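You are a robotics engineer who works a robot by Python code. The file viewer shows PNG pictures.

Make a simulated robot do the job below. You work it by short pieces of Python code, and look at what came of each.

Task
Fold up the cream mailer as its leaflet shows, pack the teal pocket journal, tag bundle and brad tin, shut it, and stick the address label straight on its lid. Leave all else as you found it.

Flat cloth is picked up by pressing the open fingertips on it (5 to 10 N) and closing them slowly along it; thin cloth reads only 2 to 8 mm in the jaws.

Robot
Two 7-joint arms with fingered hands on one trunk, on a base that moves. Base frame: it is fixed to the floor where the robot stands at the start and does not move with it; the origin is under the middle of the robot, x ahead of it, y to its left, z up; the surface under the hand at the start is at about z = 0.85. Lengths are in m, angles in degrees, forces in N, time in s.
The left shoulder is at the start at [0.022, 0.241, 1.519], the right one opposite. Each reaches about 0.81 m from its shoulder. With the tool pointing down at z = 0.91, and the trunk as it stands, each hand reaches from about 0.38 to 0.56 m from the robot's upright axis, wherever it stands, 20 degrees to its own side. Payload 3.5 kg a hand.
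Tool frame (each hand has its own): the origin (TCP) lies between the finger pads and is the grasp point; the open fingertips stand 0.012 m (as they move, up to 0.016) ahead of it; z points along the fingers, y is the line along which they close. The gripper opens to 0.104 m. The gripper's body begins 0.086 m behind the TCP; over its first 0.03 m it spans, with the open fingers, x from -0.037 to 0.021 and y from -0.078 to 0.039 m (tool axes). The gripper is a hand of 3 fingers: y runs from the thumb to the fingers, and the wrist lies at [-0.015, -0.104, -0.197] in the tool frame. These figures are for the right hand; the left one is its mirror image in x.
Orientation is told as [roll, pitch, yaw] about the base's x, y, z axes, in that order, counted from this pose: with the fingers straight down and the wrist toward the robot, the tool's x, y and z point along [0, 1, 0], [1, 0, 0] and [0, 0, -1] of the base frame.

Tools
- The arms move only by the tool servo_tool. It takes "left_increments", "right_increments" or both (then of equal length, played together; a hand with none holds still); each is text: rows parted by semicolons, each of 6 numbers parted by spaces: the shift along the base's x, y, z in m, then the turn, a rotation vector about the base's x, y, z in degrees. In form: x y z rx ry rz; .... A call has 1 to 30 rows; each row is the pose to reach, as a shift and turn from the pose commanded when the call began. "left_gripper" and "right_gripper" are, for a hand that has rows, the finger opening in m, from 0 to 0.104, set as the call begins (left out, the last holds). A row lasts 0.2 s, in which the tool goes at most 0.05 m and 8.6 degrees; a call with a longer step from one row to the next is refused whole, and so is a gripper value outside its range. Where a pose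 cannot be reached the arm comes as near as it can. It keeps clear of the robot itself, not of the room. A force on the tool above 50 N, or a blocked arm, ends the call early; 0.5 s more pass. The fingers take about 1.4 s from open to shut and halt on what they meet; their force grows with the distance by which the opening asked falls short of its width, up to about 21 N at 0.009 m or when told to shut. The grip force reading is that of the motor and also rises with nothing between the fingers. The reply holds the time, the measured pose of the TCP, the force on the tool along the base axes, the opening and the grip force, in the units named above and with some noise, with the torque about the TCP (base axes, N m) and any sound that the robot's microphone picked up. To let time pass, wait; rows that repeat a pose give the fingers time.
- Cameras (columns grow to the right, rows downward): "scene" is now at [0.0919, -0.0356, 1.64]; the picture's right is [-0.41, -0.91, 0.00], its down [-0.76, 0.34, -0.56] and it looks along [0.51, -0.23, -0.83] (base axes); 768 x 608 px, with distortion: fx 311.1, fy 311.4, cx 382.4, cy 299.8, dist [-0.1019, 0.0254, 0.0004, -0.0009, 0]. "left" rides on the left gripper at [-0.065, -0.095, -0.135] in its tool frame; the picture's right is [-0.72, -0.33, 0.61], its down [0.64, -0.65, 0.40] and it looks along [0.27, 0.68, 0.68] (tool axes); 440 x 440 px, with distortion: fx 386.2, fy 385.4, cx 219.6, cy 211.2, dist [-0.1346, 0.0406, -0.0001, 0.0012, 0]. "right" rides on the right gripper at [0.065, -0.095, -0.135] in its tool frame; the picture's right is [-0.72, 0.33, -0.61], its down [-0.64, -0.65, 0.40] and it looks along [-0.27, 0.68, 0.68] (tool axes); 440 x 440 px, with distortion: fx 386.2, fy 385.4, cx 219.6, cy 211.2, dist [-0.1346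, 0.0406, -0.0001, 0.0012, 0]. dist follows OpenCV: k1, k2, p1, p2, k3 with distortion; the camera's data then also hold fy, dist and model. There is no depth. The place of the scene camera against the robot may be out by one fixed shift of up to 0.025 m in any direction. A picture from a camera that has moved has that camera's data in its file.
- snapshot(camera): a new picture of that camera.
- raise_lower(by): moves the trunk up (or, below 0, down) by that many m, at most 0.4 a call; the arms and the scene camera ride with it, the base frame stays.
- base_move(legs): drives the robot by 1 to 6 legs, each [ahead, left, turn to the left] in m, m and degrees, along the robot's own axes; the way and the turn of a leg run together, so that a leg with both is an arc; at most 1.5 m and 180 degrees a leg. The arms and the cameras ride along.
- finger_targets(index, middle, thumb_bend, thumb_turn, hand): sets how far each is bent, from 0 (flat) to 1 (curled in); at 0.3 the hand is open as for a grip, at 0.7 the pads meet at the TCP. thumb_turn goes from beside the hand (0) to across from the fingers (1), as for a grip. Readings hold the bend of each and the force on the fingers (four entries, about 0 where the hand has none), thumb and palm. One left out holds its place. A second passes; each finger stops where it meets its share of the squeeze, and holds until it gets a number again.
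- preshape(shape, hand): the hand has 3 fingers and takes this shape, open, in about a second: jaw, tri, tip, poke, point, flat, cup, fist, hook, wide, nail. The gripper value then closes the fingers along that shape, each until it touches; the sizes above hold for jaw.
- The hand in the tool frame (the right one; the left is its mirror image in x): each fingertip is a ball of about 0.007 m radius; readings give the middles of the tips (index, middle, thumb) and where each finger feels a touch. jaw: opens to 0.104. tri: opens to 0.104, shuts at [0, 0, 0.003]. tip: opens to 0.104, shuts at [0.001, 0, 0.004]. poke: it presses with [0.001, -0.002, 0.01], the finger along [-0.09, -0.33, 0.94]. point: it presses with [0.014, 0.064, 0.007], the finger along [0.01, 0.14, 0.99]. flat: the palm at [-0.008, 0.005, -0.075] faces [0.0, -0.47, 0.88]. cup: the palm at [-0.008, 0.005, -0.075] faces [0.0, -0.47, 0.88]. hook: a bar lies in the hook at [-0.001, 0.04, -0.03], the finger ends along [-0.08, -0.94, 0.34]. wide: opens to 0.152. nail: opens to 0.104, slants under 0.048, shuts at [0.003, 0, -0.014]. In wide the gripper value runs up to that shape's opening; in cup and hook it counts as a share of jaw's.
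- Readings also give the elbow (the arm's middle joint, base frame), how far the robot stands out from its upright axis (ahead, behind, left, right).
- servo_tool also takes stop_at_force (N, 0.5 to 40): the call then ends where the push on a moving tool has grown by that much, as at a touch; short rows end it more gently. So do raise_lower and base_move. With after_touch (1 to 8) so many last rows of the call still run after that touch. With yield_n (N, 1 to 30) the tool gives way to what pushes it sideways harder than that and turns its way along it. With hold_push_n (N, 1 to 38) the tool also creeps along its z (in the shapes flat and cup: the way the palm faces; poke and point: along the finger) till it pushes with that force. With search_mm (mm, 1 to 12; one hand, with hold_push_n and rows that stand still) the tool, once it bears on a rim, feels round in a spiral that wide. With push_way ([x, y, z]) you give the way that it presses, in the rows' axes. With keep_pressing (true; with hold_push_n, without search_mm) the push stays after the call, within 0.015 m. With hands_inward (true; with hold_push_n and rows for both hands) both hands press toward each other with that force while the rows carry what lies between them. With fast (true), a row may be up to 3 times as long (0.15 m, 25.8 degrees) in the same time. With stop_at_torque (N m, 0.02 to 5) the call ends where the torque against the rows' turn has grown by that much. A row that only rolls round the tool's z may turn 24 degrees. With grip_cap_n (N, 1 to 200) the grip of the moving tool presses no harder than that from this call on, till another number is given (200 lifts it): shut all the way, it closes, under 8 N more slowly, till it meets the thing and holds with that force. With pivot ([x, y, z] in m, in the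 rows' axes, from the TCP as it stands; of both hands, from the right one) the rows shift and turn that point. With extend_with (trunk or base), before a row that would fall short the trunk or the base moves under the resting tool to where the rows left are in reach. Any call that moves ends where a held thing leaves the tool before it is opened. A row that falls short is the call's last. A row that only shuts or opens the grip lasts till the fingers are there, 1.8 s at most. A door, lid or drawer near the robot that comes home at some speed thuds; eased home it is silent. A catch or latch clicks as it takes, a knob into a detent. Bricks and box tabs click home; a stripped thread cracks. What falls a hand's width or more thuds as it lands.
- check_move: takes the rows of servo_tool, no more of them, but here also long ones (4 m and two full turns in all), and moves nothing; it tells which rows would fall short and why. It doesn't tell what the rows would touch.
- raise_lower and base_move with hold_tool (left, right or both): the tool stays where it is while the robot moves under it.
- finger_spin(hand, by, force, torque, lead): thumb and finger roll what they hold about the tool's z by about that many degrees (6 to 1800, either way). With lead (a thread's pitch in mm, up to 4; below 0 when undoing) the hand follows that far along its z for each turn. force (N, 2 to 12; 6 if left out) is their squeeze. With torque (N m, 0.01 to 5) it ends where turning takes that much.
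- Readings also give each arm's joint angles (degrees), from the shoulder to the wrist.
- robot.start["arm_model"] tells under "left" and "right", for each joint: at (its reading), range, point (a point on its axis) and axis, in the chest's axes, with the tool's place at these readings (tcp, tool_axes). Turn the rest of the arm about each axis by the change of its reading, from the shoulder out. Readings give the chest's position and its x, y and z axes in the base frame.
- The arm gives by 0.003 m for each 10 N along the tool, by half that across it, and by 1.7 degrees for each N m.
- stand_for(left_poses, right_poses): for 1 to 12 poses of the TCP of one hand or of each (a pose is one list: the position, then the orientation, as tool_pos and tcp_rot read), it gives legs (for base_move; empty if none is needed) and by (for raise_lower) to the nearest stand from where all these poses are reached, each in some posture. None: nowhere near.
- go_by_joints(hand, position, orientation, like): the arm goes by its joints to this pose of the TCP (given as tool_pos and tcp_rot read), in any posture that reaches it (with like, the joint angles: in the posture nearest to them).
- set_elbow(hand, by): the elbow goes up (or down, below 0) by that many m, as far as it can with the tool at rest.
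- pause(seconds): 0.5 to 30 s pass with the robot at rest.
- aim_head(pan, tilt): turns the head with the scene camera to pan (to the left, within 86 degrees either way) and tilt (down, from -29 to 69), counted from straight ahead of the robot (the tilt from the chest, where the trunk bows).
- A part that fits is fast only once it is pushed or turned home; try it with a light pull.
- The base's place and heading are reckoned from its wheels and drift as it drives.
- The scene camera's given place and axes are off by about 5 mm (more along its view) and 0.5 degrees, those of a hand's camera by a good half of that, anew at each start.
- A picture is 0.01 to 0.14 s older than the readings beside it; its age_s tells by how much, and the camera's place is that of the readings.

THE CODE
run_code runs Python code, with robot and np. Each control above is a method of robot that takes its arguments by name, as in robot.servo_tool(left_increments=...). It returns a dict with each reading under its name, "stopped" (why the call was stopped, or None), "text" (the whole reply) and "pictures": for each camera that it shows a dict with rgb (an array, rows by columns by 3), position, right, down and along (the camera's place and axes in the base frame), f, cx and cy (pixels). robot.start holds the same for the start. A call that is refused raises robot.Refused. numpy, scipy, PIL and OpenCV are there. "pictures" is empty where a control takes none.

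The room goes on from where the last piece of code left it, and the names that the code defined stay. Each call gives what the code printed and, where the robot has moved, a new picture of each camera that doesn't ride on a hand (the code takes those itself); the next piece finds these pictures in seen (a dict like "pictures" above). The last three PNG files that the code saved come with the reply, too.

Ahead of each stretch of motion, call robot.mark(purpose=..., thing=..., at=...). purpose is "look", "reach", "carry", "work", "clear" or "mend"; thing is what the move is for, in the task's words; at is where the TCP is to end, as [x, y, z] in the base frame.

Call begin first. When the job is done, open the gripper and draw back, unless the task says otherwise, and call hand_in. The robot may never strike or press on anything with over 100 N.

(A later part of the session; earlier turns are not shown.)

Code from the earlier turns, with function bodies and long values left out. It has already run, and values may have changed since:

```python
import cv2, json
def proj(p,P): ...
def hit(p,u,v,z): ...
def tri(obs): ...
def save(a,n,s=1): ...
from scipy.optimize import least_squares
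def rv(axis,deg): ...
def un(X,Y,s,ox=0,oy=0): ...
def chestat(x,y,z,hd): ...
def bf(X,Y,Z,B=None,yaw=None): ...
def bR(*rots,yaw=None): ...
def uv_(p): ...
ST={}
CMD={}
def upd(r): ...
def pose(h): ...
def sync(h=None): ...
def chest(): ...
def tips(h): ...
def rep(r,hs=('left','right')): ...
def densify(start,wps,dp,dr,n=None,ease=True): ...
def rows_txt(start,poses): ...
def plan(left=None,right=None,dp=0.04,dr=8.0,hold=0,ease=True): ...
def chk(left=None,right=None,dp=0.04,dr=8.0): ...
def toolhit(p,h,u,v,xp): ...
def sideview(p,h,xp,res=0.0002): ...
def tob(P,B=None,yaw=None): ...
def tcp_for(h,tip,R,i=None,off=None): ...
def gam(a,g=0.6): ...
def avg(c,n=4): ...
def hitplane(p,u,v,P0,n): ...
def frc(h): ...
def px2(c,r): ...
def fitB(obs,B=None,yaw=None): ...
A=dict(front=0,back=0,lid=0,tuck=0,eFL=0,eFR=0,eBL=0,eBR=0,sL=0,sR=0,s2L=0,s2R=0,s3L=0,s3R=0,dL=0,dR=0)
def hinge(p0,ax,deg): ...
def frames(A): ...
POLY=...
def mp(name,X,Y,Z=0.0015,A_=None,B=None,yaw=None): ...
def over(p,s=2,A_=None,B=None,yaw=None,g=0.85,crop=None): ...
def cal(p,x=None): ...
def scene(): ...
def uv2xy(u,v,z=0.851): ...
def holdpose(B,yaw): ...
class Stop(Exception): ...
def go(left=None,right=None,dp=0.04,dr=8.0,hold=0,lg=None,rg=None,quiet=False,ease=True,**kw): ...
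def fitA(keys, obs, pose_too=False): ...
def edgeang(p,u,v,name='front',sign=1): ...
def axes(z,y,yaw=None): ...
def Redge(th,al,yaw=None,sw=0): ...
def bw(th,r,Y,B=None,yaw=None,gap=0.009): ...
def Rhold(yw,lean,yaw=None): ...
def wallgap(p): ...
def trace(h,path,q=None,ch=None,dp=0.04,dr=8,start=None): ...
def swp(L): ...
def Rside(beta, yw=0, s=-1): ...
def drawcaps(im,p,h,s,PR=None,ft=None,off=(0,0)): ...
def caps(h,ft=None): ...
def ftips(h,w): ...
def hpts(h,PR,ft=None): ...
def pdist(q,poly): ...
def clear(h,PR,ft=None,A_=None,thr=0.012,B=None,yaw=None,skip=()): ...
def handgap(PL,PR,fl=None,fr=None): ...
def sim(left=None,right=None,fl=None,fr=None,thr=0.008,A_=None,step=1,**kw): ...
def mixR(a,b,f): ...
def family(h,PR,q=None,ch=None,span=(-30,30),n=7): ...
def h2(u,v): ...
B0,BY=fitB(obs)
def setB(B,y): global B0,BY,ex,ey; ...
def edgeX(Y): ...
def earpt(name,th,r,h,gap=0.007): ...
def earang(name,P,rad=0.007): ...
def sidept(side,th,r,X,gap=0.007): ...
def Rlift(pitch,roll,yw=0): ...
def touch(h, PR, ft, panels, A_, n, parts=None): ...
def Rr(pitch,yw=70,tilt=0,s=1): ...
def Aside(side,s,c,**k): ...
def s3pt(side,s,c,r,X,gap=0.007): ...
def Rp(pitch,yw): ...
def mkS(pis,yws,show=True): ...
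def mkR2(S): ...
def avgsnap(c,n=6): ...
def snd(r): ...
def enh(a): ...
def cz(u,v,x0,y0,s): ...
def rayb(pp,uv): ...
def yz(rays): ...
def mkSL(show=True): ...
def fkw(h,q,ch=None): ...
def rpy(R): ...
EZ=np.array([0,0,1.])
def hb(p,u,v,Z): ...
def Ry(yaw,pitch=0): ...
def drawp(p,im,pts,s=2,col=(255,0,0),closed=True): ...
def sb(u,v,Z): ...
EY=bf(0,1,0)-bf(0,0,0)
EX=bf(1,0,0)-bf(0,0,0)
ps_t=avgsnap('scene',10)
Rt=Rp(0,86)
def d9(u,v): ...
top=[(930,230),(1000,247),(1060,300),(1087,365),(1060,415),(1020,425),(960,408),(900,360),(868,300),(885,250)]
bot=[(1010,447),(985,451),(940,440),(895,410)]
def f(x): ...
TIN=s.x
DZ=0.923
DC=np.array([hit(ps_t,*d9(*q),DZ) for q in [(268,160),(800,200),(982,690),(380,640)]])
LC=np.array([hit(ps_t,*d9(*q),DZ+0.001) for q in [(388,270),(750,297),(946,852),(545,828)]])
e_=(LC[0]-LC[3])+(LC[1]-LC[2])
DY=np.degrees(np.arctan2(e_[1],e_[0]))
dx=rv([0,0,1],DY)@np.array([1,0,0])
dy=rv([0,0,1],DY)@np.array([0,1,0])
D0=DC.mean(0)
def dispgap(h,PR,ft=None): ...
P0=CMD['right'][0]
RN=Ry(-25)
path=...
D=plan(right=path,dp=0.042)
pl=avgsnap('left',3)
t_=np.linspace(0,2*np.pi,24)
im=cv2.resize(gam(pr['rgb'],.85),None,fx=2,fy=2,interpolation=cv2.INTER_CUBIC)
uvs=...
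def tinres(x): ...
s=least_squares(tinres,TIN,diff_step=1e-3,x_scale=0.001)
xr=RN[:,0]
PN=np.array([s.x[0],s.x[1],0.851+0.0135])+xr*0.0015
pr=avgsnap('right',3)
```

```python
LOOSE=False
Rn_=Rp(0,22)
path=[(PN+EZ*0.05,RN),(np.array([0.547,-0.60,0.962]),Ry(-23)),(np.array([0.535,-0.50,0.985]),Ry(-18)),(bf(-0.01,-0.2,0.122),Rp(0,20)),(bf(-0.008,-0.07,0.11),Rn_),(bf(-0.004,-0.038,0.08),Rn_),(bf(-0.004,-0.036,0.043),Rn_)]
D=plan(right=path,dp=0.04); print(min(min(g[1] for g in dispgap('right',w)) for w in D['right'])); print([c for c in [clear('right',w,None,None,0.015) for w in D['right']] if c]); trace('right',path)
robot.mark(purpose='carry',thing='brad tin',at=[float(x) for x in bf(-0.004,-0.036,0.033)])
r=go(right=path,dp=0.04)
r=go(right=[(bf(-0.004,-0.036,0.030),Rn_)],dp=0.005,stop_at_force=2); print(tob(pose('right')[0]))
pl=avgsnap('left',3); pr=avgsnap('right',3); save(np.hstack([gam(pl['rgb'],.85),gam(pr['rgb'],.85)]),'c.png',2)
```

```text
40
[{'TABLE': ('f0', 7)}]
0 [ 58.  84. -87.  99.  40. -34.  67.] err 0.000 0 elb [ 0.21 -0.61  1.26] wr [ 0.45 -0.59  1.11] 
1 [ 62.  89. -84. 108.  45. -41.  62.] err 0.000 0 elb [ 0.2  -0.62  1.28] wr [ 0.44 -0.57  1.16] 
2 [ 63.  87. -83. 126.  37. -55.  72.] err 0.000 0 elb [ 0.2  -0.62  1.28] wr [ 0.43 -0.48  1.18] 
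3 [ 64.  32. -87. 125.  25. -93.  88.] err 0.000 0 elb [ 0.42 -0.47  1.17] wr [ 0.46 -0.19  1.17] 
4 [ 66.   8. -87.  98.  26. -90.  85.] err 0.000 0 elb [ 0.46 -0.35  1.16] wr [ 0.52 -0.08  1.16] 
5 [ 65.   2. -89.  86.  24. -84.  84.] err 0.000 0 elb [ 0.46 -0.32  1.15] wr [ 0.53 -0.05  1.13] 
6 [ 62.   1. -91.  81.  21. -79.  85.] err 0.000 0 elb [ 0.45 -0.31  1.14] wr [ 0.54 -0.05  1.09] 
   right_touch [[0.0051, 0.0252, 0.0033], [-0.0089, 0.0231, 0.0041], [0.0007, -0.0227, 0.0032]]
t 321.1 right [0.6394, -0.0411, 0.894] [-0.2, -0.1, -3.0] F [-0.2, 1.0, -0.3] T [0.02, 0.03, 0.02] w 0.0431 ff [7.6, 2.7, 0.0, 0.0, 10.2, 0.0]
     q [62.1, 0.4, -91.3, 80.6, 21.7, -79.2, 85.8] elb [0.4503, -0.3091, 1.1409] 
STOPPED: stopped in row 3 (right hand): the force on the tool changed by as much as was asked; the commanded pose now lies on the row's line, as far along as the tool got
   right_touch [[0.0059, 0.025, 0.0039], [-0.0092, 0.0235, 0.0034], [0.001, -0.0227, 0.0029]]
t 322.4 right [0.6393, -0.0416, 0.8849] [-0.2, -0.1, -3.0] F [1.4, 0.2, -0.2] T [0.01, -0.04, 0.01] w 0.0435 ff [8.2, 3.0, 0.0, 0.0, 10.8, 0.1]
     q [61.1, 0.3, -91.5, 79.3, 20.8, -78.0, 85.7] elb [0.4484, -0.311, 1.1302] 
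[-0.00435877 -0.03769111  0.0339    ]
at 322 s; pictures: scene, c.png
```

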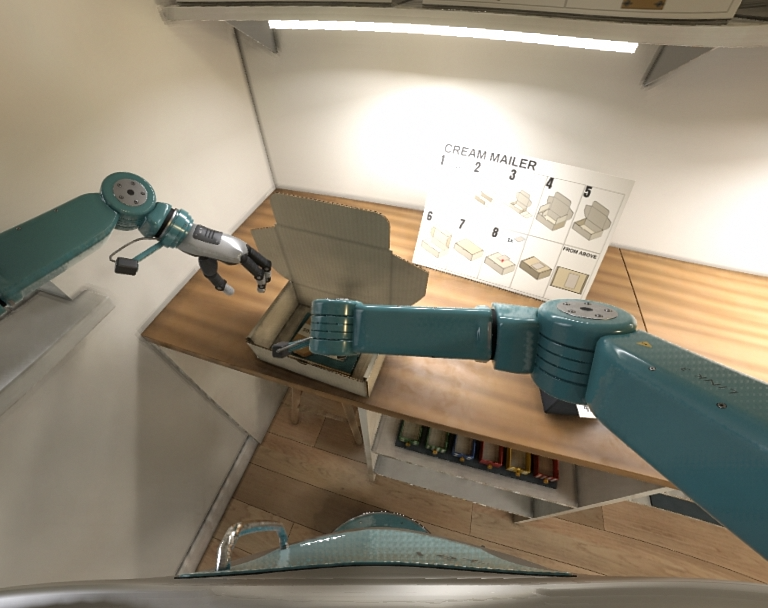

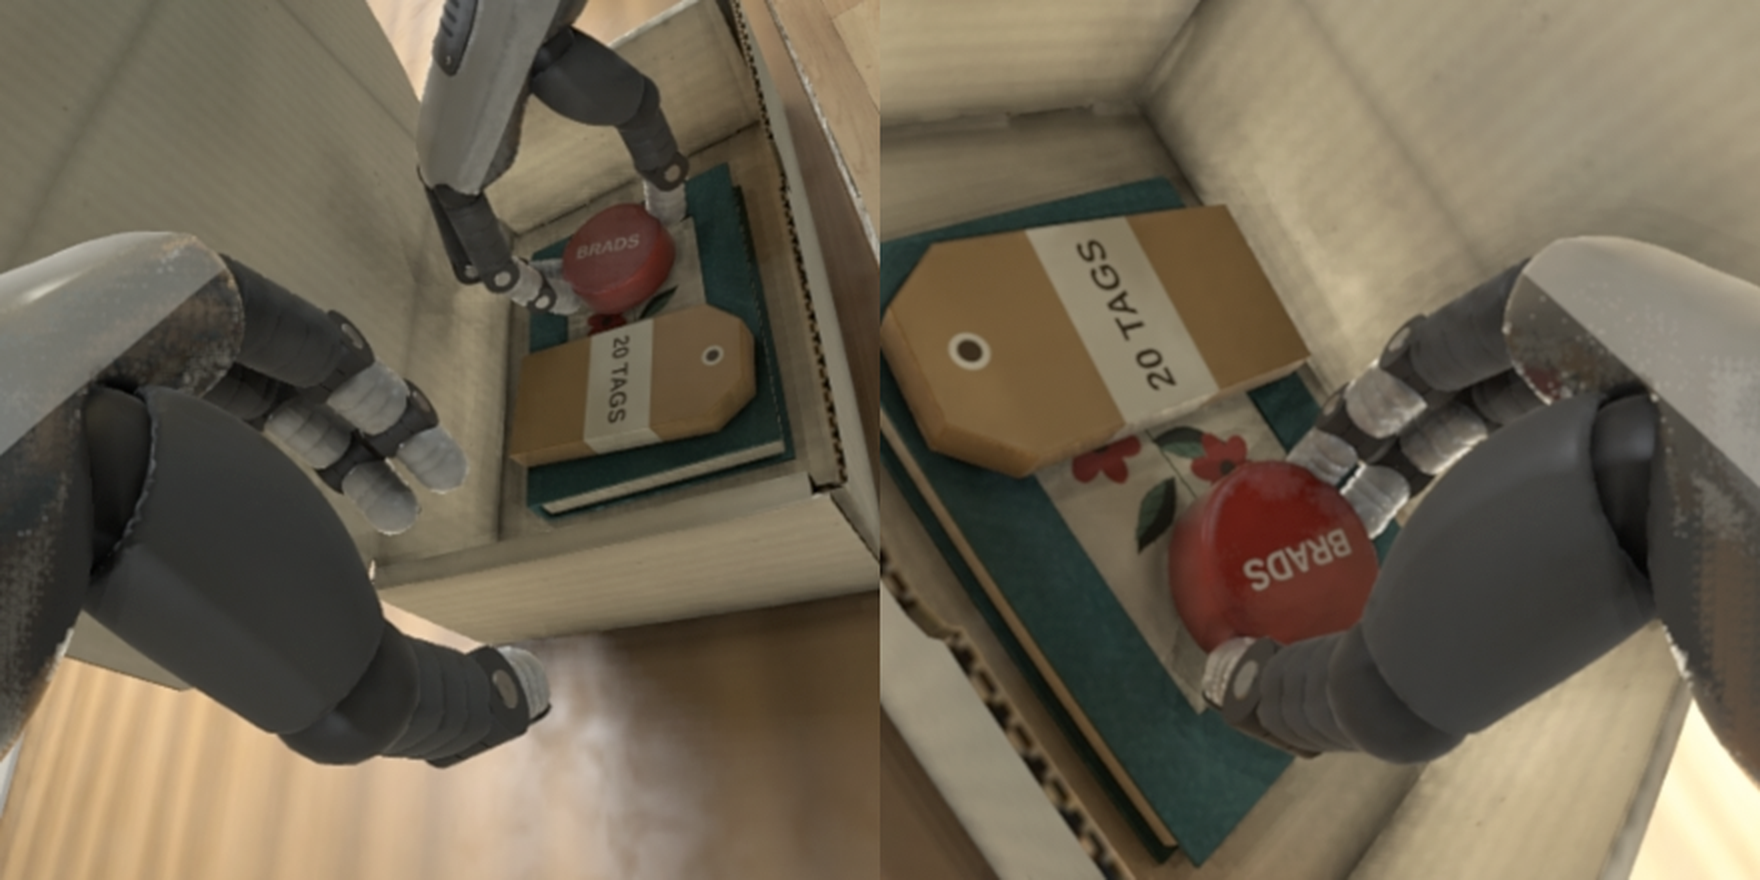

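```python
def tuckpose(h,phi,pit,Y0,roll,rho=0.054,lid=0):
    A_={**A,'lid':lid,'tuck':phi}; P=mp('tuck',0.309+rho,Y0,0.00125,A_)
    return (P,bR(('x',roll),('y',-pit)))
print([tob(tuckpose('left',p,0,0,0)[0]).round(3) for p in (0,90)], bR(('x',-20)).T.round(2)[2], tob(B0+bR(('x',-20))[:,2]))
for Y0,roll in [(0.04,0),(0.05,-15),(0.05,-30)]:
    print(Y0,roll)
    pth=[tuckpose('left',ph,pi,Y0,roll) for ph,pi in [(0,8),(30,27),(60,48),(100,76)]]
    trace('left',[(bf(0,0.13,0.27),Rp(6,-30)),(pth[0][0]+EZ*0.04,pth[0][1])]+pth)
    print([clear('left',w,ftips('left',0.003),{**A,'tuck':ph},0.02,skip=('tuck',)) for w,ph in zip(pth,(0,30,60,100))])
```

```text
[array([0.081, 0.   , 0.284]), array([0.027, 0.   , 0.23 ])] [-0.14 -0.31 -0.94] [ 6.55929033e-17 -3.42020143e-01 -9.39692621e-01]
0.04 0
0 [ 76.  57. -64.  99.  91. -60. -13.] err 0.000 0 elb [0.44 0.39 1.25] wr [0.65 0.22 1.31] wall 0.134 0.211
1 [ 86.  36. -69. 100.  57. -74.  42.] err 0.000 0 elb [0.51 0.3  1.27] wr [0.64 0.06 1.36] wall 0.193 0.364
2 [ 82.  37. -70. 101.  52. -70.  44.] err 0.000 0 elb [0.5  0.3  1.25] wr [0.64 0.06 1.32] wall 0.191 0.364
3 [ 69.  48. -68. 120.  25. -60.  59.] err 0.000 0 elb [0.46 0.35 1.21] wr [0.56 0.09 1.26] wall 0.160 0.359
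4 [ 45.  52. -63. 126. -18. -47.  78.] err 0.000 0 elb [0.4  0.37 1.15] wr [0.52 0.12 1.16] wall 0.160 0.334
5 [ 28.  44. -63. 106. -92. -48. 129.] err 0.000 0 elb [0.36 0.35 1.09] wr [0.51 0.12 1.02] wall 0.161 0.300
[{}, {}, {}, {}]
0.05 -15
0 [ 76.  57. -64.  99.  91. -60. -13.] err 0.000 0 elb [0.44 0.39 1.25] wr [0.65 0.22 1.31] wall 0.134 0.211
1 [ 83.  41. -66.  95.  71. -62.  37.] err 0.000 0 elb [0.49 0.32 1.26] wr [0.66 0.12 1.35] wall 0.174 0.304
2 [ 79.  42. -67.  96.  67. -58.  37.] err 0.000 0 elb [0.49 0.32 1.24] wr [0.66 0.12 1.31] wall 0.173 0.304
3 [ 63.  53. -62. 114.  42. -41.  50.] err 0.000 0 elb [0.43 0.37 1.21] wr [0.59 0.15 1.25] wall 0.146 0.299
4 [ 30.  51. -41. 119.   5. -22.  60.] err 0.000 0 elb [0.36 0.38 1.12] wr [0.55 0.17 1.16] wall 0.157 0.278
5 [  6.  23. -16. 100. -12.  23.  42.] err 0.000 0 elb [0.28 0.27 1.02] wr [0.54 0.17 1.02] wall 0.239 0.240
[{}, {}, {}, {}]
0.05 -30
0 [ 76.  57. -64.  99.  91. -60. -13.] err 0.000 0 elb [0.44 0.39 1.25] wr [0.65 0.22 1.31] wall 0.134 0.211
1 [ 79.  44. -63.  90.  87. -54.  29.] err 0.000 0 elb [0.48 0.33 1.25] wr [0.69 0.16 1.32] wall 0.166 0.258
2 [ 75.  44. -64.  90.  85. -49.  28.] err 0.000 0 elb [0.48 0.34 1.23] wr [0.69 0.16 1.28] wall 0.166 0.258
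3 [ 62.  55. -61. 106.  72. -26.  30.] err 0.000 0 elb [0.43 0.38 1.21] wr [0.62 0.19 1.23] wall 0.142 0.254
4 [ 41.  57. -53. 109.  56.   1.  25.] err 0.000 0 elb [0.38 0.39 1.16] wr [0.58 0.2  1.14] wall 0.148 0.232
5 [ 33.  48. -59.  89.  40.  43.  20.] err 0.000 0 elb [0.38 0.36 1.11] wr [0.58 0.2  1.01] wall 0.159 0.195
[{}, {}, {}, {}]
at 322 s; pictures: none, as the robot has not moved
```

```python
def Al(th,phi,tuck=63): return {**A,'lid':th,'dL':phi,'dR':phi,'tuck':tuck}
def straddle(th,phi,st,dt,sf,Yf,z0,w=None):
    A_=Al(th,phi)
    T=mp('dR',0.154+st,-(0.109+dt),-0.007,A_); Fm=mp('lid',0.154+sf,Yf,-0.007,A_)
    y=Fm-T; L=np.linalg.norm(y); y/=L; z0=EX*z0[0]+EY*z0[1]+EZ*z0[2]; z=z0-y*(z0@y); z/=np.linalg.norm(z); R=np.c_[np.cross(y,z),y,z]
    w_=L-0.015; ft=ftips('right',w_); return (T-R@np.array(ft[2]),R),w_
res=[]
for st in (0.075,0.09,0.105):
  for sf in (0.06,0.08,0.10,0.12):
    for Yf in (-0.095,-0.085,-0.075):
      for b in (0.6,0.85,1.2):
        for a in (-0.3,0,0.3):
            PRs,w_=straddle(0,95,st,0.042,sf,Yf,(a,b,-1))
            N,Q,Rr=hpts('right',PRs,ftips('right',w_)); Qb=(Q-B0)@rv([0,0,1],BY); F=frames(Al(0,95)); dm=1
            m=np.array([not(n in('t2','f0','f1')) for n in N]); m|=np.array([n in('f0','f1','t2') and i%7<4 for i,n in enumerate(N)])
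            for k in ('lid','dR','tuck','sR','back'):
                Fi=np.linalg.inv(F[k]); q=Qb@Fi[:3,:3].T+Fi[:3,3]; dm=min(dm,(pdist(q,POLY[k])-Rr)[m].min())
            ftw=[PRs[0]+PRs[1]@np.array(t) for t in ftips('right',w_)]
            res.append((round(dm,4),st,sf,Yf,b,a,round(w_,3),[tob(t).round(3).tolist() for t in ftw[:2]],(PRs[1].T@np.c_[EX,EY,EZ])[1:].round(2).tolist()))
res.sort(key=lambda x:-x[0])
for sf in (0.06,0.08,0.10,0.12):
    for x in [x for x in res if x[2]==sf][:4]: print(x)
```

```text
(np.float64(0.0094), 0.105, 0.06, -0.095, 1.2, 0.3, np.float64(0.056), [[0.091, -0.091, 0.139], [0.083, -0.1, 0.127]], [[0.72, 0.27, -0.64], [-0.51, 0.83, -0.23]])
(np.float64(0.0086), 0.09, 0.06, -0.095, 1.2, 0.3, np.float64(0.047), [[0.09, -0.091, 0.139], [0.086, -0.101, 0.126]], [[0.82, 0.3, -0.48], [-0.52, 0.75, -0.41]])
(np.float64(0.0086), 0.105, 0.06, -0.095, 1.2, 0, np.float64(0.056), [[0.091, -0.091, 0.139], [0.084, -0.101, 0.127]], [[0.72, 0.27, -0.64], [-0.56, 0.77, -0.32]])
(np.float64(0.0082), 0.09, 0.06, -0.095, 1.2, 0, np.float64(0.047), [[0.09, -0.091, 0.139], [0.086, -0.101, 0.126]], [[0.82, 0.3, -0.48], [-0.53, 0.72, -0.45]])
(np.float64(0.009), 0.075, 0.08, -0.095, 1.2, -0.3, np.float64(0.04), [[0.087, -0.091, 0.159], [0.092, -0.101, 0.146]], [[0.93, 0.34, 0.09], [-0.21, 0.75, -0.63]])
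(np.float64(0.0086), 0.075, 0.08, -0.095, 1.2, 0, np.float64(0.04), [[0.087, -0.091, 0.159], [0.092, -0.101, 0.146]], [[0.93, 0.34, 0.09], [-0.2, 0.71, -0.67]])
(np.float64(0.0084), 0.105, 0.08, -0.095, 1.2, 0.3, np.float64(0.045), [[0.089, -0.091, 0.159], [0.087, -0.101, 0.146]], [[0.85, 0.31, -0.42], [-0.5, 0.73, -0.47]])
(np.float64(0.0083), 0.075, 0.08, -0.085, 1.2, -0.3, np.float64(0.044), [[0.086, -0.081, 0.159], [0.093, -0.09, 0.146]], [[0.87, 0.49, 0.08], [-0.32, 0.69, -0.65]])
(np.float64(0.0086), 0.09, 0.1, -0.085, 1.2, -0.3, np.float64(0.044), [[0.086, -0.081, 0.179], [0.093, -0.09, 0.166]], [[0.86, 0.48, 0.17], [-0.27, 0.71, -0.65]])
(np.float64(0.0085), 0.09, 0.1, -0.095, 1.2, -0.3, np.float64(0.04), [[0.087, -0.091, 0.179], [0.093, -0.1, 0.166]], [[0.92, 0.34, 0.18], [-0.16, 0.77, -0.62]])
(np.float64(0.0085), 0.105, 0.1, -0.095, 1.2, -0.3, np.float64(0.04), [[0.088, -0.091, 0.179], [0.09, -0.101, 0.166]], [[0.93, 0.34, -0.09], [-0.32, 0.71, -0.62]])
(np.float64(0.0083), 0.105, 0.1, -0.095, 1.2, 0, np.float64(0.04), [[0.088, -0.091, 0.179], [0.09, -0.101, 0.166]], [[0.93, 0.34, -0.09], [-0.32, 0.69, -0.65]])
(np.float64(0.008), 0.105, 0.12, -0.075, 1.2, -0.3, np.float64(0.051), [[0.085, -0.072, 0.199], [0.095, -0.079, 0.187]], [[0.78, 0.59, 0.23], [-0.31, 0.67, -0.67]])
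(np.float64(0.0077), 0.105, 0.12, -0.085, 1.2, -0.3, np.float64(0.046), [[0.086, -0.081, 0.199], [0.094, -0.09, 0.186]], [[0.84, 0.48, 0.25], [-0.23, 0.73, -0.64]])
(np.float64(0.007), 0.105, 0.12, -0.095, 1.2, -0.3, np.float64(0.041), [[0.086, -0.091, 0.199], [0.093, -0.1, 0.186]], [[0.9, 0.33, 0.27], [-0.11, 0.79, -0.61]])
(np.float64(0.0067), 0.105, 0.12, -0.085, 1.2, 0, np.float64(0.046), [[0.086, -0.081, 0.198], [0.094, -0.09, 0.187]], [[0.84, 0.48, 0.25], [-0.18, 0.68, -0.71]])
at 322 s; pictures: none, as the robot has not moved
```

```python
ST_,DT_,SF_,YF_=0.082,0.042,0.078,-0.086
def z0f(th,k=0.8):
    return rv([0,1,0],-th*k)@np.array([-0.3,1.15,-1.])
PS0,WS=straddle(0,95,ST_,DT_,SF_,YF_,z0f(0)); print(WS)
ftS=ftips('right',WS)
def thumbpose(phi,R,th=0,gap=0.0):
    return (mp('dR',0.154+ST_,-(0.109+DT_),-0.007-gap,Al(th,phi))-R@np.array(ftS[2]),R)
ph1=[thumbpose(p,PS0[1]) for p in (0,20,40,60,80,95)]
ph2=[straddle(t,95,ST_,DT_,SF_,YF_,z0f(t))[0] for t in (15,30,45)]
for w,p in zip(ph1,(0,20,40,60,80,95)): print(p,tob(w[0]).round(3),clear('right',w,ftS,Al(0,p),0.012))
for w,t in zip(ph2,(15,30,45)): print(t,tob(w[0]).round(3),clear('right',w,ftS,Al(t,95),0.012),(w[1].T@np.c_[EX,EY,EZ])[1:].round(2).tolist())
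preR=(ph1[0][0]-EY*0.055+EX*0.004,PS0[1])
P0=CMD['right'][0]
pathR=[(P0+EZ*0.035,Rn_),(bf(-0.008,-0.06,0.105),Rp(0,24)),(bf(-0.005,-0.17,0.135),mixR(Rp(0,24),PS0[1],0.4)),(bf(0.04,-0.225,0.15),mixR(Rp(0,24),PS0[1],0.8)),preR]
trace('right',pathR+ph1+ph2)
pth=[tuckpose('left',0,8,0.04,0)]
pathL=[(bf(-0.01,0.14,0.2),Rp(5,-48)),(bf(0.02,0.10,0.30),Rp(7,-20)),(pth[0][0]+EZ*0.045-EX*0.006,pth[0][1]),(pth[0][0]+EZ*0.03-EX*0.002,pth[0][1])]
sim(left=pathL,right=pathR,fl=ftips('left',0.046),fr=ftips('right',0.06),thr=0.015)
```

```text
0.04329669159763651
0 [ 0.116 -0.139  0.157] {'dR': ('t2', -1)}
20 [ 0.102 -0.14   0.157] {'dR': ('t2', -1)}
40 [ 0.087 -0.135  0.157] {'dR': ('t2', -1)}
60 [ 0.076 -0.126  0.157] {'lid': ('f0', 8), 'dR': ('t2', -1)}
80 [ 0.068 -0.113  0.157] {'lid': ('f0', 0), 'dR': ('t2', -1)}
95 [ 0.065 -0.102  0.157] {'lid': ('f0', -2), 'dR': ('t2', -1)}
15 [ 0.045 -0.102  0.151] {'lid': ('f0', -2), 'dR': ('t2', -1)} [[0.86, 0.48, 0.16], [-0.23, 0.66, -0.72]]
30 [ 0.026 -0.102  0.139] {'lid': ('f0', -2), 'dR': ('t2', -1)} [[0.79, 0.48, 0.38], [-0.05, 0.67, -0.74]]
45 [ 0.012 -0.102  0.122] {'lid': ('f0', -2), 'dR': ('t2', -1)} [[0.67, 0.48, 0.57], [0.13, 0.68, -0.72]]
0 [ 64.   2. -89.  85.  23. -82.  85.] err 0.000 0 elb [ 0.45 -0.32  1.15] wr [ 0.53 -0.05  1.12] 
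1 [ 67.   7. -88.  96.  26. -87.  84.] err 0.000 0 elb [ 0.46 -0.35  1.16] wr [ 0.52 -0.07  1.15] 
2 [ 60.  40. -79. 123.  32. -68.  86.] err 0.000 0 elb [ 0.39 -0.51  1.16] wr [ 0.49 -0.24  1.17] 
3 [ 58.  59. -76. 116.  57. -34.  69.] err 0.000 0 elb [ 0.32 -0.57  1.2 ] wr [ 0.51 -0.37  1.15] 
4 [ 58.  48. -70.  90.  95. -31.  33.] err 0.000 0 elb [ 0.36 -0.54  1.18] wr [ 0.6  -0.4   1.13] 
5 [ 61.  40. -73.  87.  86. -30.  42.] err 0.000 0 elb [ 0.39 -0.5   1.17] wr [ 0.62 -0.35  1.13] 
6 [ 61.  41. -73.  91.  81. -29.  48.] err 0.000 0 elb [ 0.39 -0.51  1.17] wr [ 0.61 -0.34  1.13] 
7 [ 60.  41. -73.  94.  75. -29.  54.] err 0.000 0 elb [ 0.38 -0.51  1.17] wr [ 0.6  -0.33  1.13] 
8 [ 59.  41. -73.  96.  70. -30.  59.] err 0.000 0 elb [ 0.38 -0.51  1.16] wr [ 0.59 -0.32  1.13] 
9 [ 59.  39. -73.  96.  66. -31.  63.] err 0.000 0 elb [ 0.39 -0.5   1.16] wr [ 0.59 -0.31  1.13] 
10 [ 59.  37. -73.  96.  64. -32.  64.] err 0.000 0 elb [ 0.39 -0.49  1.16] wr [ 0.59 -0.3   1.13] 
11 [ 48.  37. -66. 105.  35. -33.  73.] err 0.000 0 elb [ 0.36 -0.49  1.12] wr [ 0.54 -0.28  1.12] 
12 [ 36.  35. -60. 111.  11. -32.  73.] err 0.000 0 elb [ 0.33 -0.48  1.08] wr [ 0.5  -0.26  1.09] 
13 [ 24.  31. -55. 111. -10. -26.  69.] err 0.000 0 elb [ 0.29 -0.46  1.05] wr [ 0.47 -0.25  1.05] 
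0 L[-0.014  0.148  0.142] {} R[-0.004 -0.038  0.042] {}  
1 L[-0.013  0.145  0.161] {} R[-0.004 -0.038  0.067] {}  
2 L[-0.011  0.141  0.192] {} R[-0.007 -0.056  0.099] {}  
3 L[-0.005  0.133  0.218] {} R[-0.007 -0.091  0.114] {}  
4 L[0.003 0.123 0.242] {} R[-0.006 -0.129  0.124] {}  
5 L[0.01  0.114 0.266] {} R[-0.005 -0.167  0.134] {'dR': ('p1', 14)}  
6 L[0.017 0.104 0.29 ] {} R[ 0.012 -0.19   0.141] {'dR': ('p0', 3)}  
7 L[0.031 0.088 0.306] {'tuck': ('f1', 6)} R[ 0.029 -0.212  0.146] {'dR': ('f0', 13)}  
8 L[0.05  0.067 0.316] {'tuck': ('f0', 9)} R[ 0.055 -0.219  0.151] {}  
9 L[0.068 0.048 0.325] {} R[ 0.09  -0.206  0.155] {}  
10 L[0.077 0.04  0.321] {} R[ 0.113 -0.197  0.157] {}  
11 L[0.079 0.04  0.314] {} R[ 0.12  -0.194  0.157] {}
at 322 s; pictures: none, as the robot has not moved
```

```python
LOOSE=True
pathR=[(P0+EZ*0.035,Rn_),(bf(-0.012,-0.06,0.105),Rp(0,24)),(bf(-0.02,-0.175,0.135),mixR(Rp(0,24),PS0[1],0.4)),(bf(0.02,-0.235,0.15),mixR(Rp(0,24),PS0[1],0.8)),(bf(0.08,-0.228,0.155),PS0[1]),preR]
pathL=[(bf(-0.015,0.14,0.2),Rp(5,-48)),(bf(0.0,0.10,0.305),Rp(7,-20)),(bf(0.045,0.055,0.333),Rp(8,-4)),(pth[0][0]+EZ*0.043-EX*0.004,pth[0][1]),(pth[0][0]+EZ*0.033-EX*0.003,pth[0][1])]
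sim(left=pathL,right=pathR,fl=ftips('left',0.046),fr=ftips('right',0.062),thr=0.013)
robot.mark(purpose='clear',thing='brad tin',at=[float(x) for x in P0+EZ*0.035])
r=go(right=[(P0,Rn_)],rg=0.062,hold=2,quiet=True); print(ST['right_width'],ST['right_finger forces'])
if max(ST['right_finger forces'])<1:
    robot.mark(purpose='reach',thing="cream mailer, lid's tuck flap",at=[float(x) for x in pth[0][0]])
    r=go(left=pathL,right=pathR,dp=0.04)
    pl=avgsnap('left',3); pr=avgsnap('right',3); ps=avgsnap('scene',4); save(np.hstack([over(pl,2),over(pr,2)]),'c.png',1)
    save(over(ps,4,crop=(220,150,460,410)),'s.png',1)
```

```text
0 L[-0.015  0.148  0.141] {} R[-0.004 -0.038  0.041] {}  
1 L[-0.015  0.146  0.158] {} R[-0.004 -0.038  0.064] {}  
2 L[-0.015  0.142  0.186] {} R[-0.01  -0.054  0.096] {}  
3 L[-0.013  0.135  0.213] {} R[-0.014 -0.087  0.112] {}  
4 L[-0.01   0.126  0.237] {} R[-0.017 -0.126  0.122] {}  
5 L[-0.006  0.117  0.261] {} R[-0.019 -0.164  0.132] {}  
6 L[-0.003  0.107  0.285] {} R[-0.009 -0.192  0.139] {}  
7 L[0.003 0.097 0.307] {} R[ 0.007 -0.215  0.145] {}  
8 L[0.022 0.078 0.318] {} R[ 0.027 -0.234  0.151] {}  
9 L[0.04 0.06 0.33] {} R[ 0.066 -0.23   0.154] {}  
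10 L[0.064 0.046 0.329] {} R[ 0.097 -0.214  0.156] {}  
11 L[0.077 0.04  0.323] {} R[ 0.115 -0.199  0.157] {}  
12 L[0.078 0.04  0.317] {} R[ 0.12  -0.194  0.157] {}  
0.0564 [0.1, 0.0, 0.0, 0.0, 0.1, 0.0]
t 326.6 left [0.7477, -0.005, 1.1665] [0.0, -7.9, -24.7] F [-0.2, -0.2, -0.2] T [0.01, 0.01, 0.0] w 0.0462 ff [0.0, 0.0, 0.0, 0.1, 0.0, 0.0]
     q [86.4, 36.8, -70.4, 100.2, 56.8, -72.1, 42.9] elb [0.5026, 0.2989, 1.274] wall 0.19
t 326.6 right [0.6872, -0.2364, 1.0096] [49.9, 4.0, 4.1] F [-0.3, 0.2, -0.9] T [-0.02, -0.02, 0.02] w 0.0599 ff [0.1, 0.0, 0.1, 0.0, 0.0, 0.0]
     q [60.8, 48.0, -72.9, 89.5, 97.2, -29.8, 31.7] elb [0.3627, -0.5364, 1.1849]
at 327 s; pictures: scene, c.png, s.png
```

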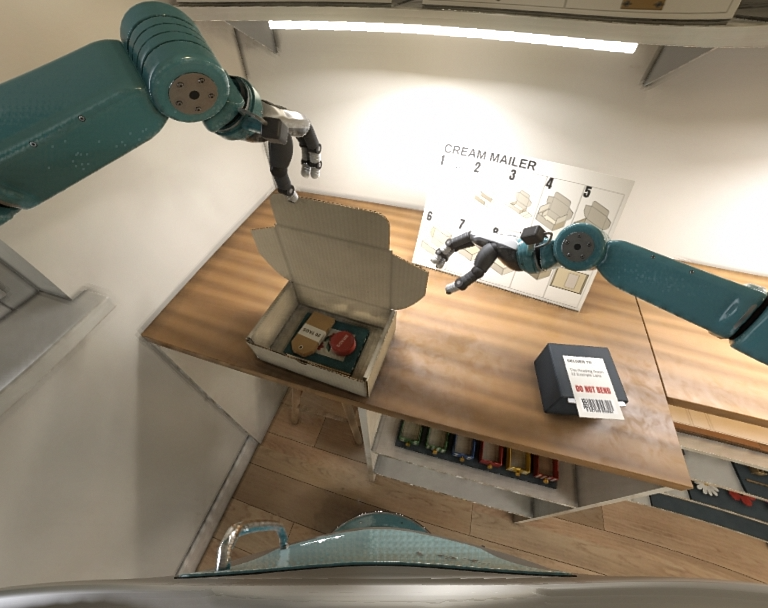

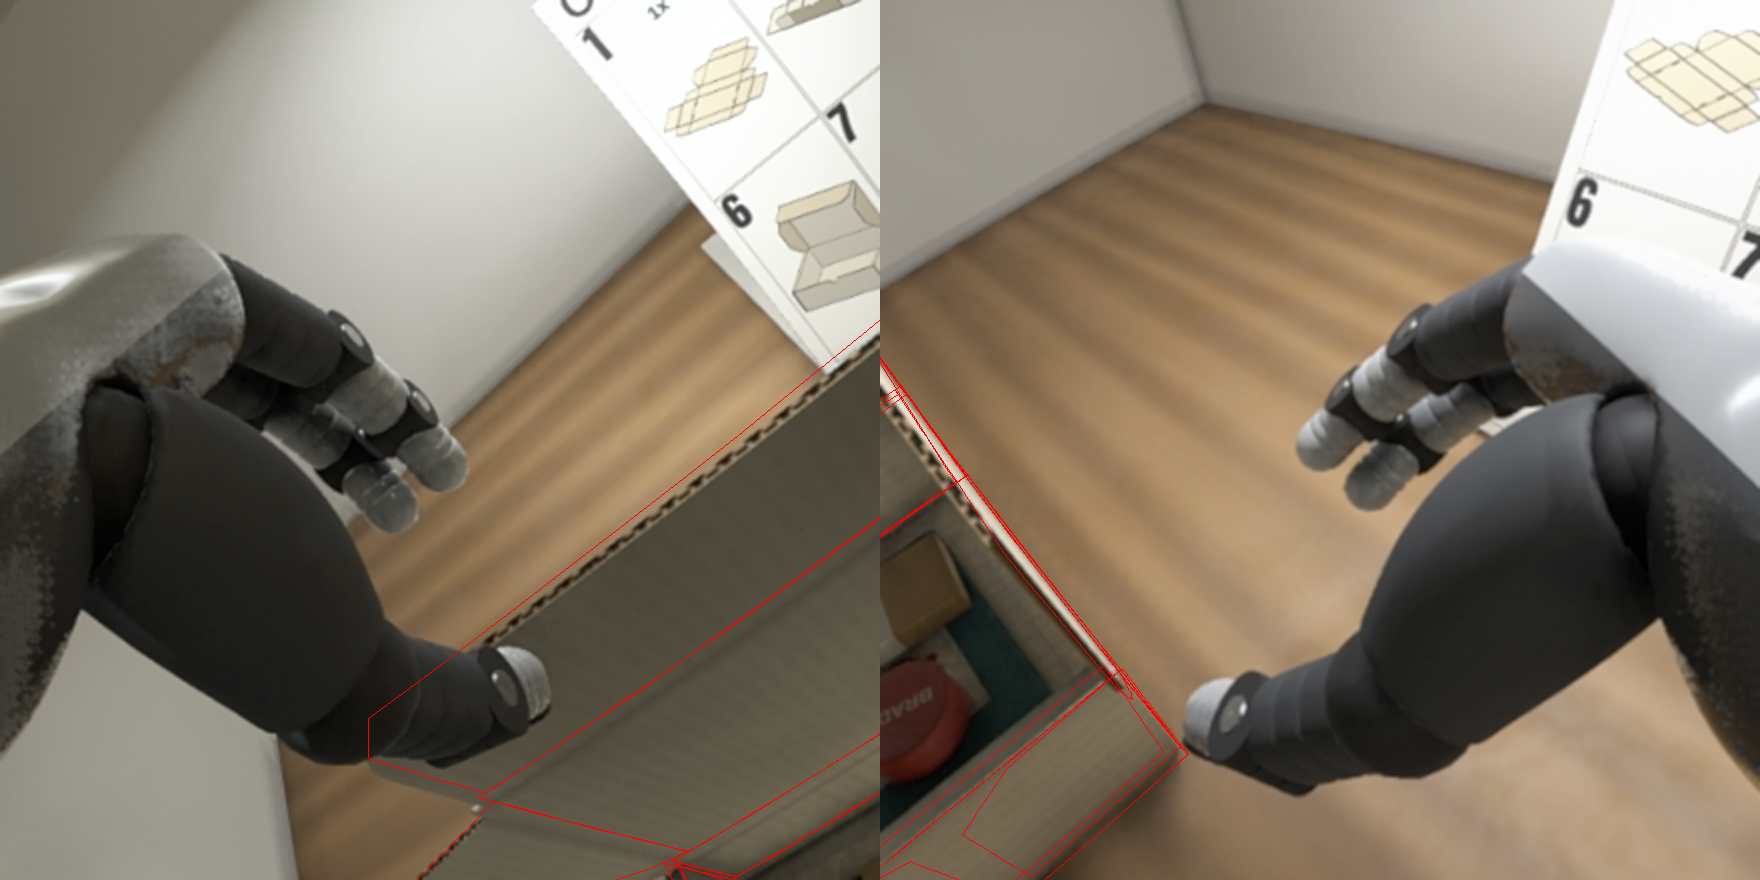

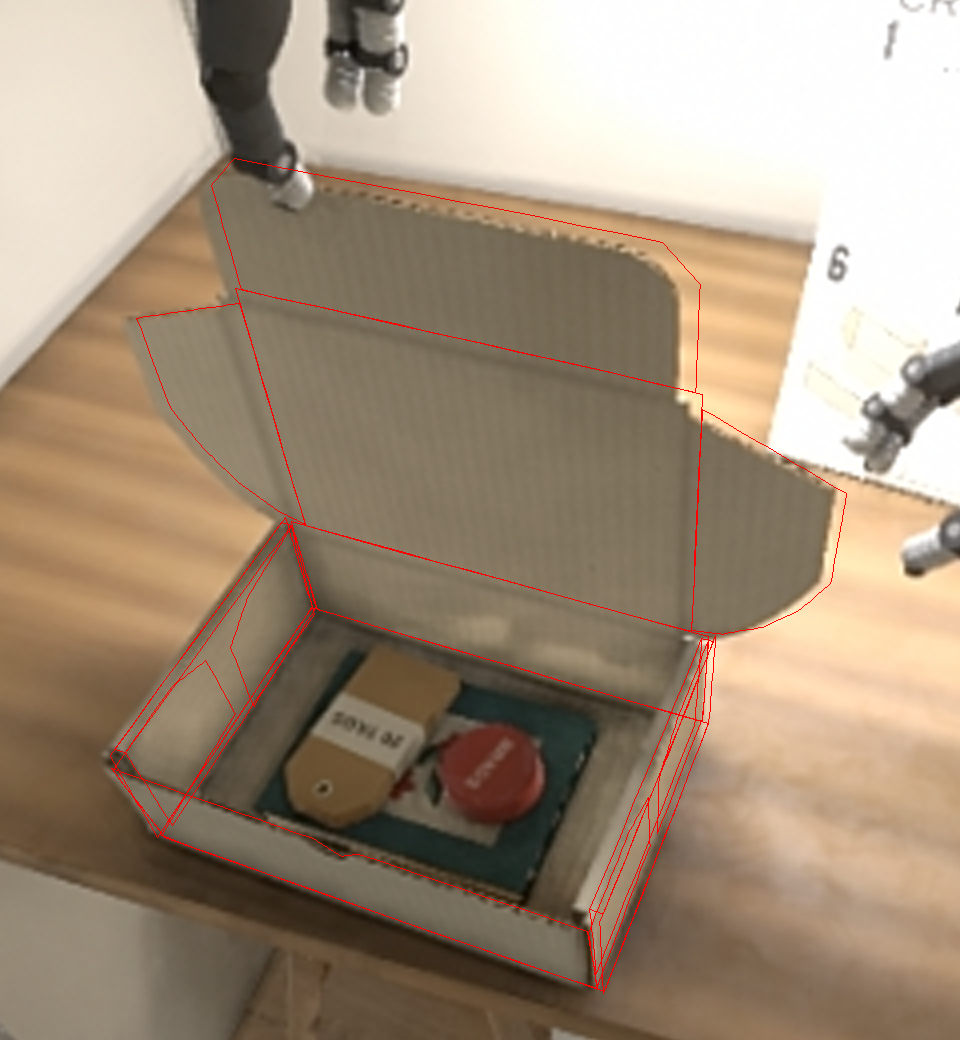

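```python
print(tri([(pl,*h2(477,808)),(ps,*cz(222,297,220,150,4))]),tob(tri([(pl,*h2(477,808)),(ps,*cz(222,297,220,150,4))])[0]))
A['lid']=1
Pt=tuckpose('left',0,8,0.04,0,rho=0.052,lid=1)
r=go(left=[Pt],dp=0.015,lg=0.022,quiet=True); print(ST['left_finger forces'],ST['left_width'])
r=go(left=[Pt],lg=0.0,hold=3,grip_cap_n=14); print(ST['left_fingertips'],[tob(t).round(4) for t in tips('left')])
pl=avgsnap('left',3); pr=avgsnap('right',3); save(np.hstack([over(pl,2),over(pr,2)]),'c.png',1)
```

```text
(array([0.77863469, 0.06414067, 1.07396078]), [0.0012698174063458017, 0.0012698174063457198]) [0.07811575 0.11655933 0.22296078]
[0.0, 0.0, 0.0, 0.1, 0.0, 0.1] 0.0245
   left_mean force [-0.19, -0.03, 0.02]
   left_touch [[-0.0055, -0.0006, 0.0047], [0.0101, -0.0013, 0.0037], [0.0007, -0.0039, 0.0026]]
   right_mean force [0.19, -0.04, 0.16]
t 330.1 left [0.7468, -0.0035, 1.1339] [-0.1, -7.9, -24.7] F [-1.6, -0.5, 0.0] T [0.03, -0.01, 0.01] w 0.0002 ff [8.4, 3.4, 0.0, 0.0, 12.0, 0.0]
     q [82.4, 37.7, -71.5, 101.4, 53.0, -69.3, 44.2] elb [0.4993, 0.3017, 1.2555] wall 0.19
[[-0.0056, 0.0039, 0.0045], [0.0102, 0.0036, 0.0028], [0.0001, -0.0092, 0.0019]] [array([0.0819, 0.0362, 0.279 ]), array([0.0814, 0.052 , 0.2806]), array([0.0686, 0.0419, 0.2798])]
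at 330 s; pictures: scene, c.png
```

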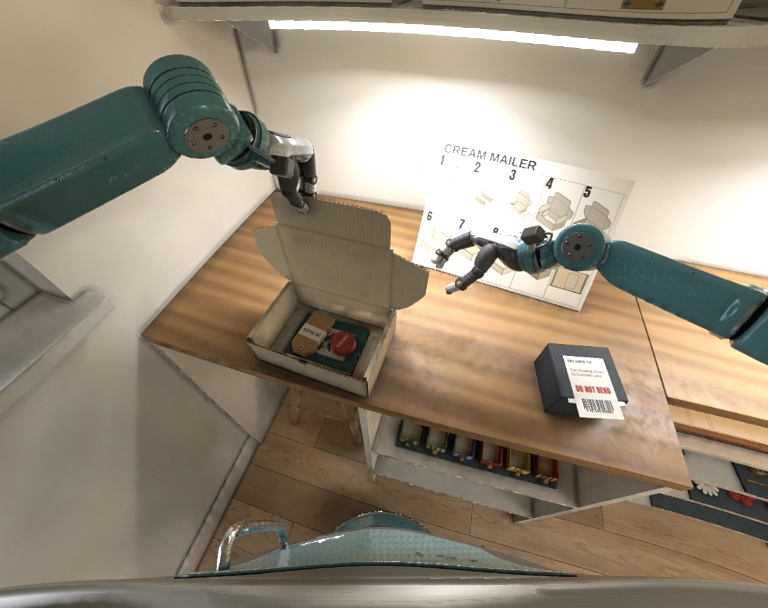

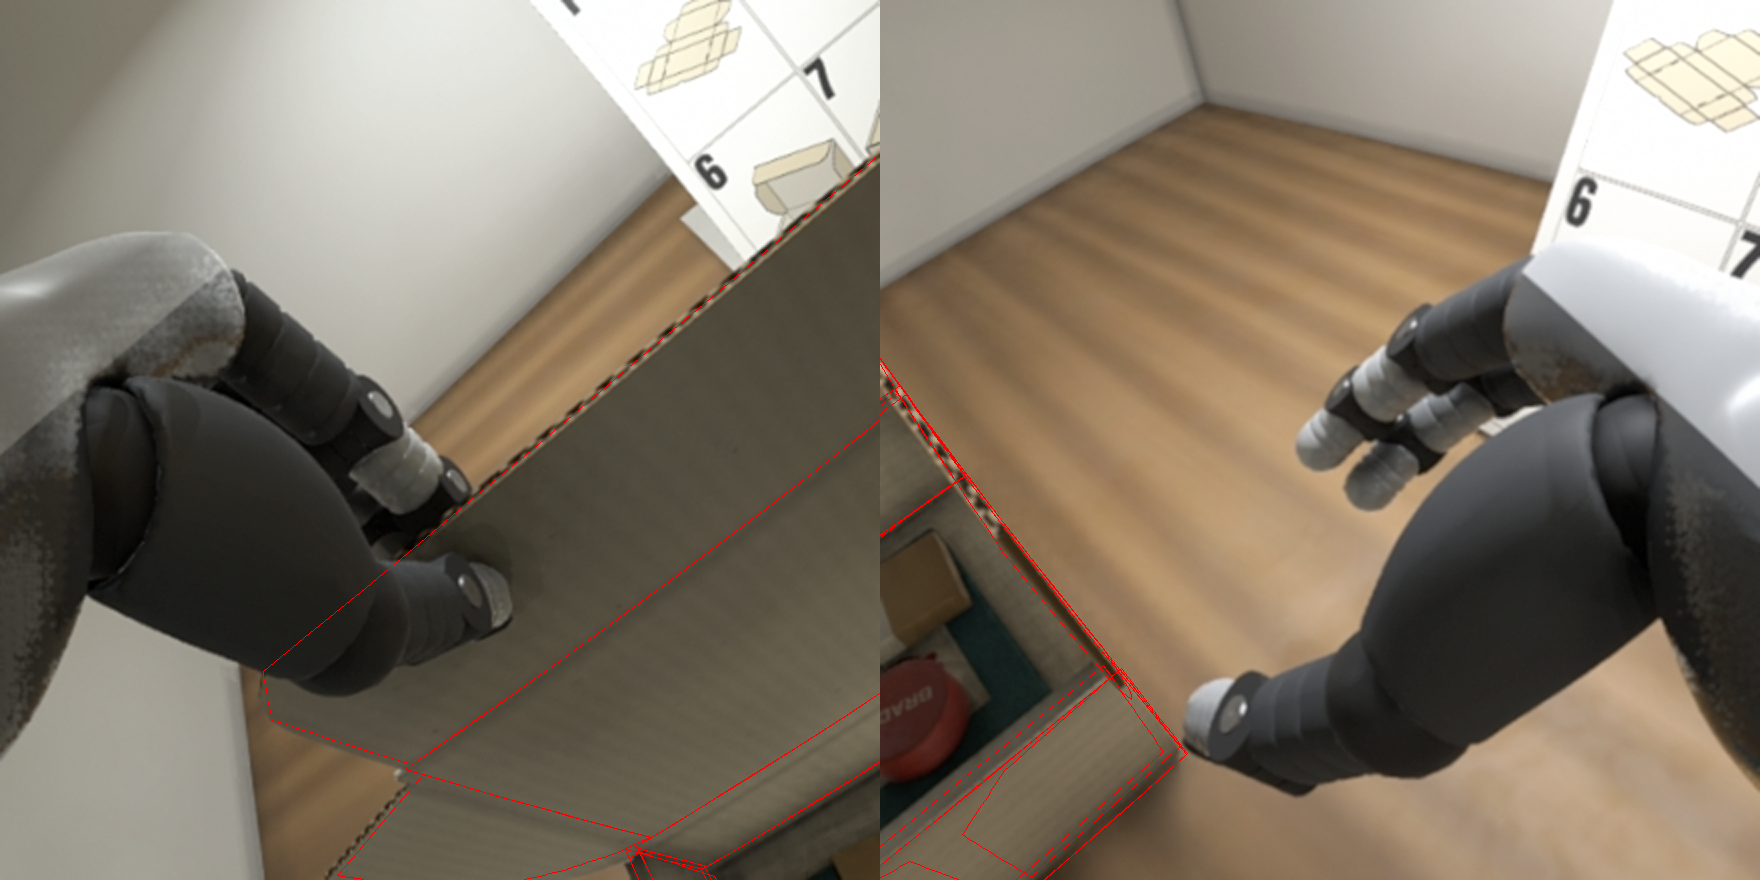

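```python
LOOSE=False
OFFP=np.array([0,-0.0025,0.0035])
def tk(th,phi,pit,rho=0.050): 
    R=Rp(pit,0); return (mp('tuck',0.309+rho,0.04,0.00125,{**A,'lid':th,'tuck':phi})-R@OFFP,R)
print(tob(tk(1,0,8)[0]),tob(CMD['left'][0]))
robot.mark(purpose='work',thing="cream mailer, lid's tuck flap",at=[float(x) for x in tk(0,100,76)[0]])
r=go(left=[tk(8,8,22),tk(8,22,32),tk(6,36,40),tk(5,50,48)],dp=0.012,dr=5)
pl=avgsnap('left',3); pr=avgsnap('right',3); ps=avgsnap('scene',3); A_={**A,'lid':5,'tuck':50}; save(np.hstack([over(pl,2,A_),over(pr,2,A_)]),'c.png',1)
save(over(ps,4,A_,crop=(220,150,460,410)),'s.png',1)
```

```text
[0.07916078 0.04       0.28378701] [0.07713731 0.04       0.28197284]
!! left off by 0.0092
   left_touch [[-0.0095, -0.0001, 0.0021], [0.011, 0.0015, 0.0022], [-0.0008, -0.0025, 0.0046]]
t 332.6 left [0.6978, 0.0206, 1.1217] [0.1, -48.4, -24.5] F [-1.1, 4.0, 10.0] T [0.0, 0.15, 0.06] w 0.0003 ff [14.1, 4.5, 0.1, 0.1, 15.8, 0.1]
     q [48.8, 54.8, -65.7, 129.1, -17.8, -49.4, 80.2] elb [0.4009, 0.3757, 1.1688] wall 0.16
at 333 s; pictures: scene, c.png, s.png
```

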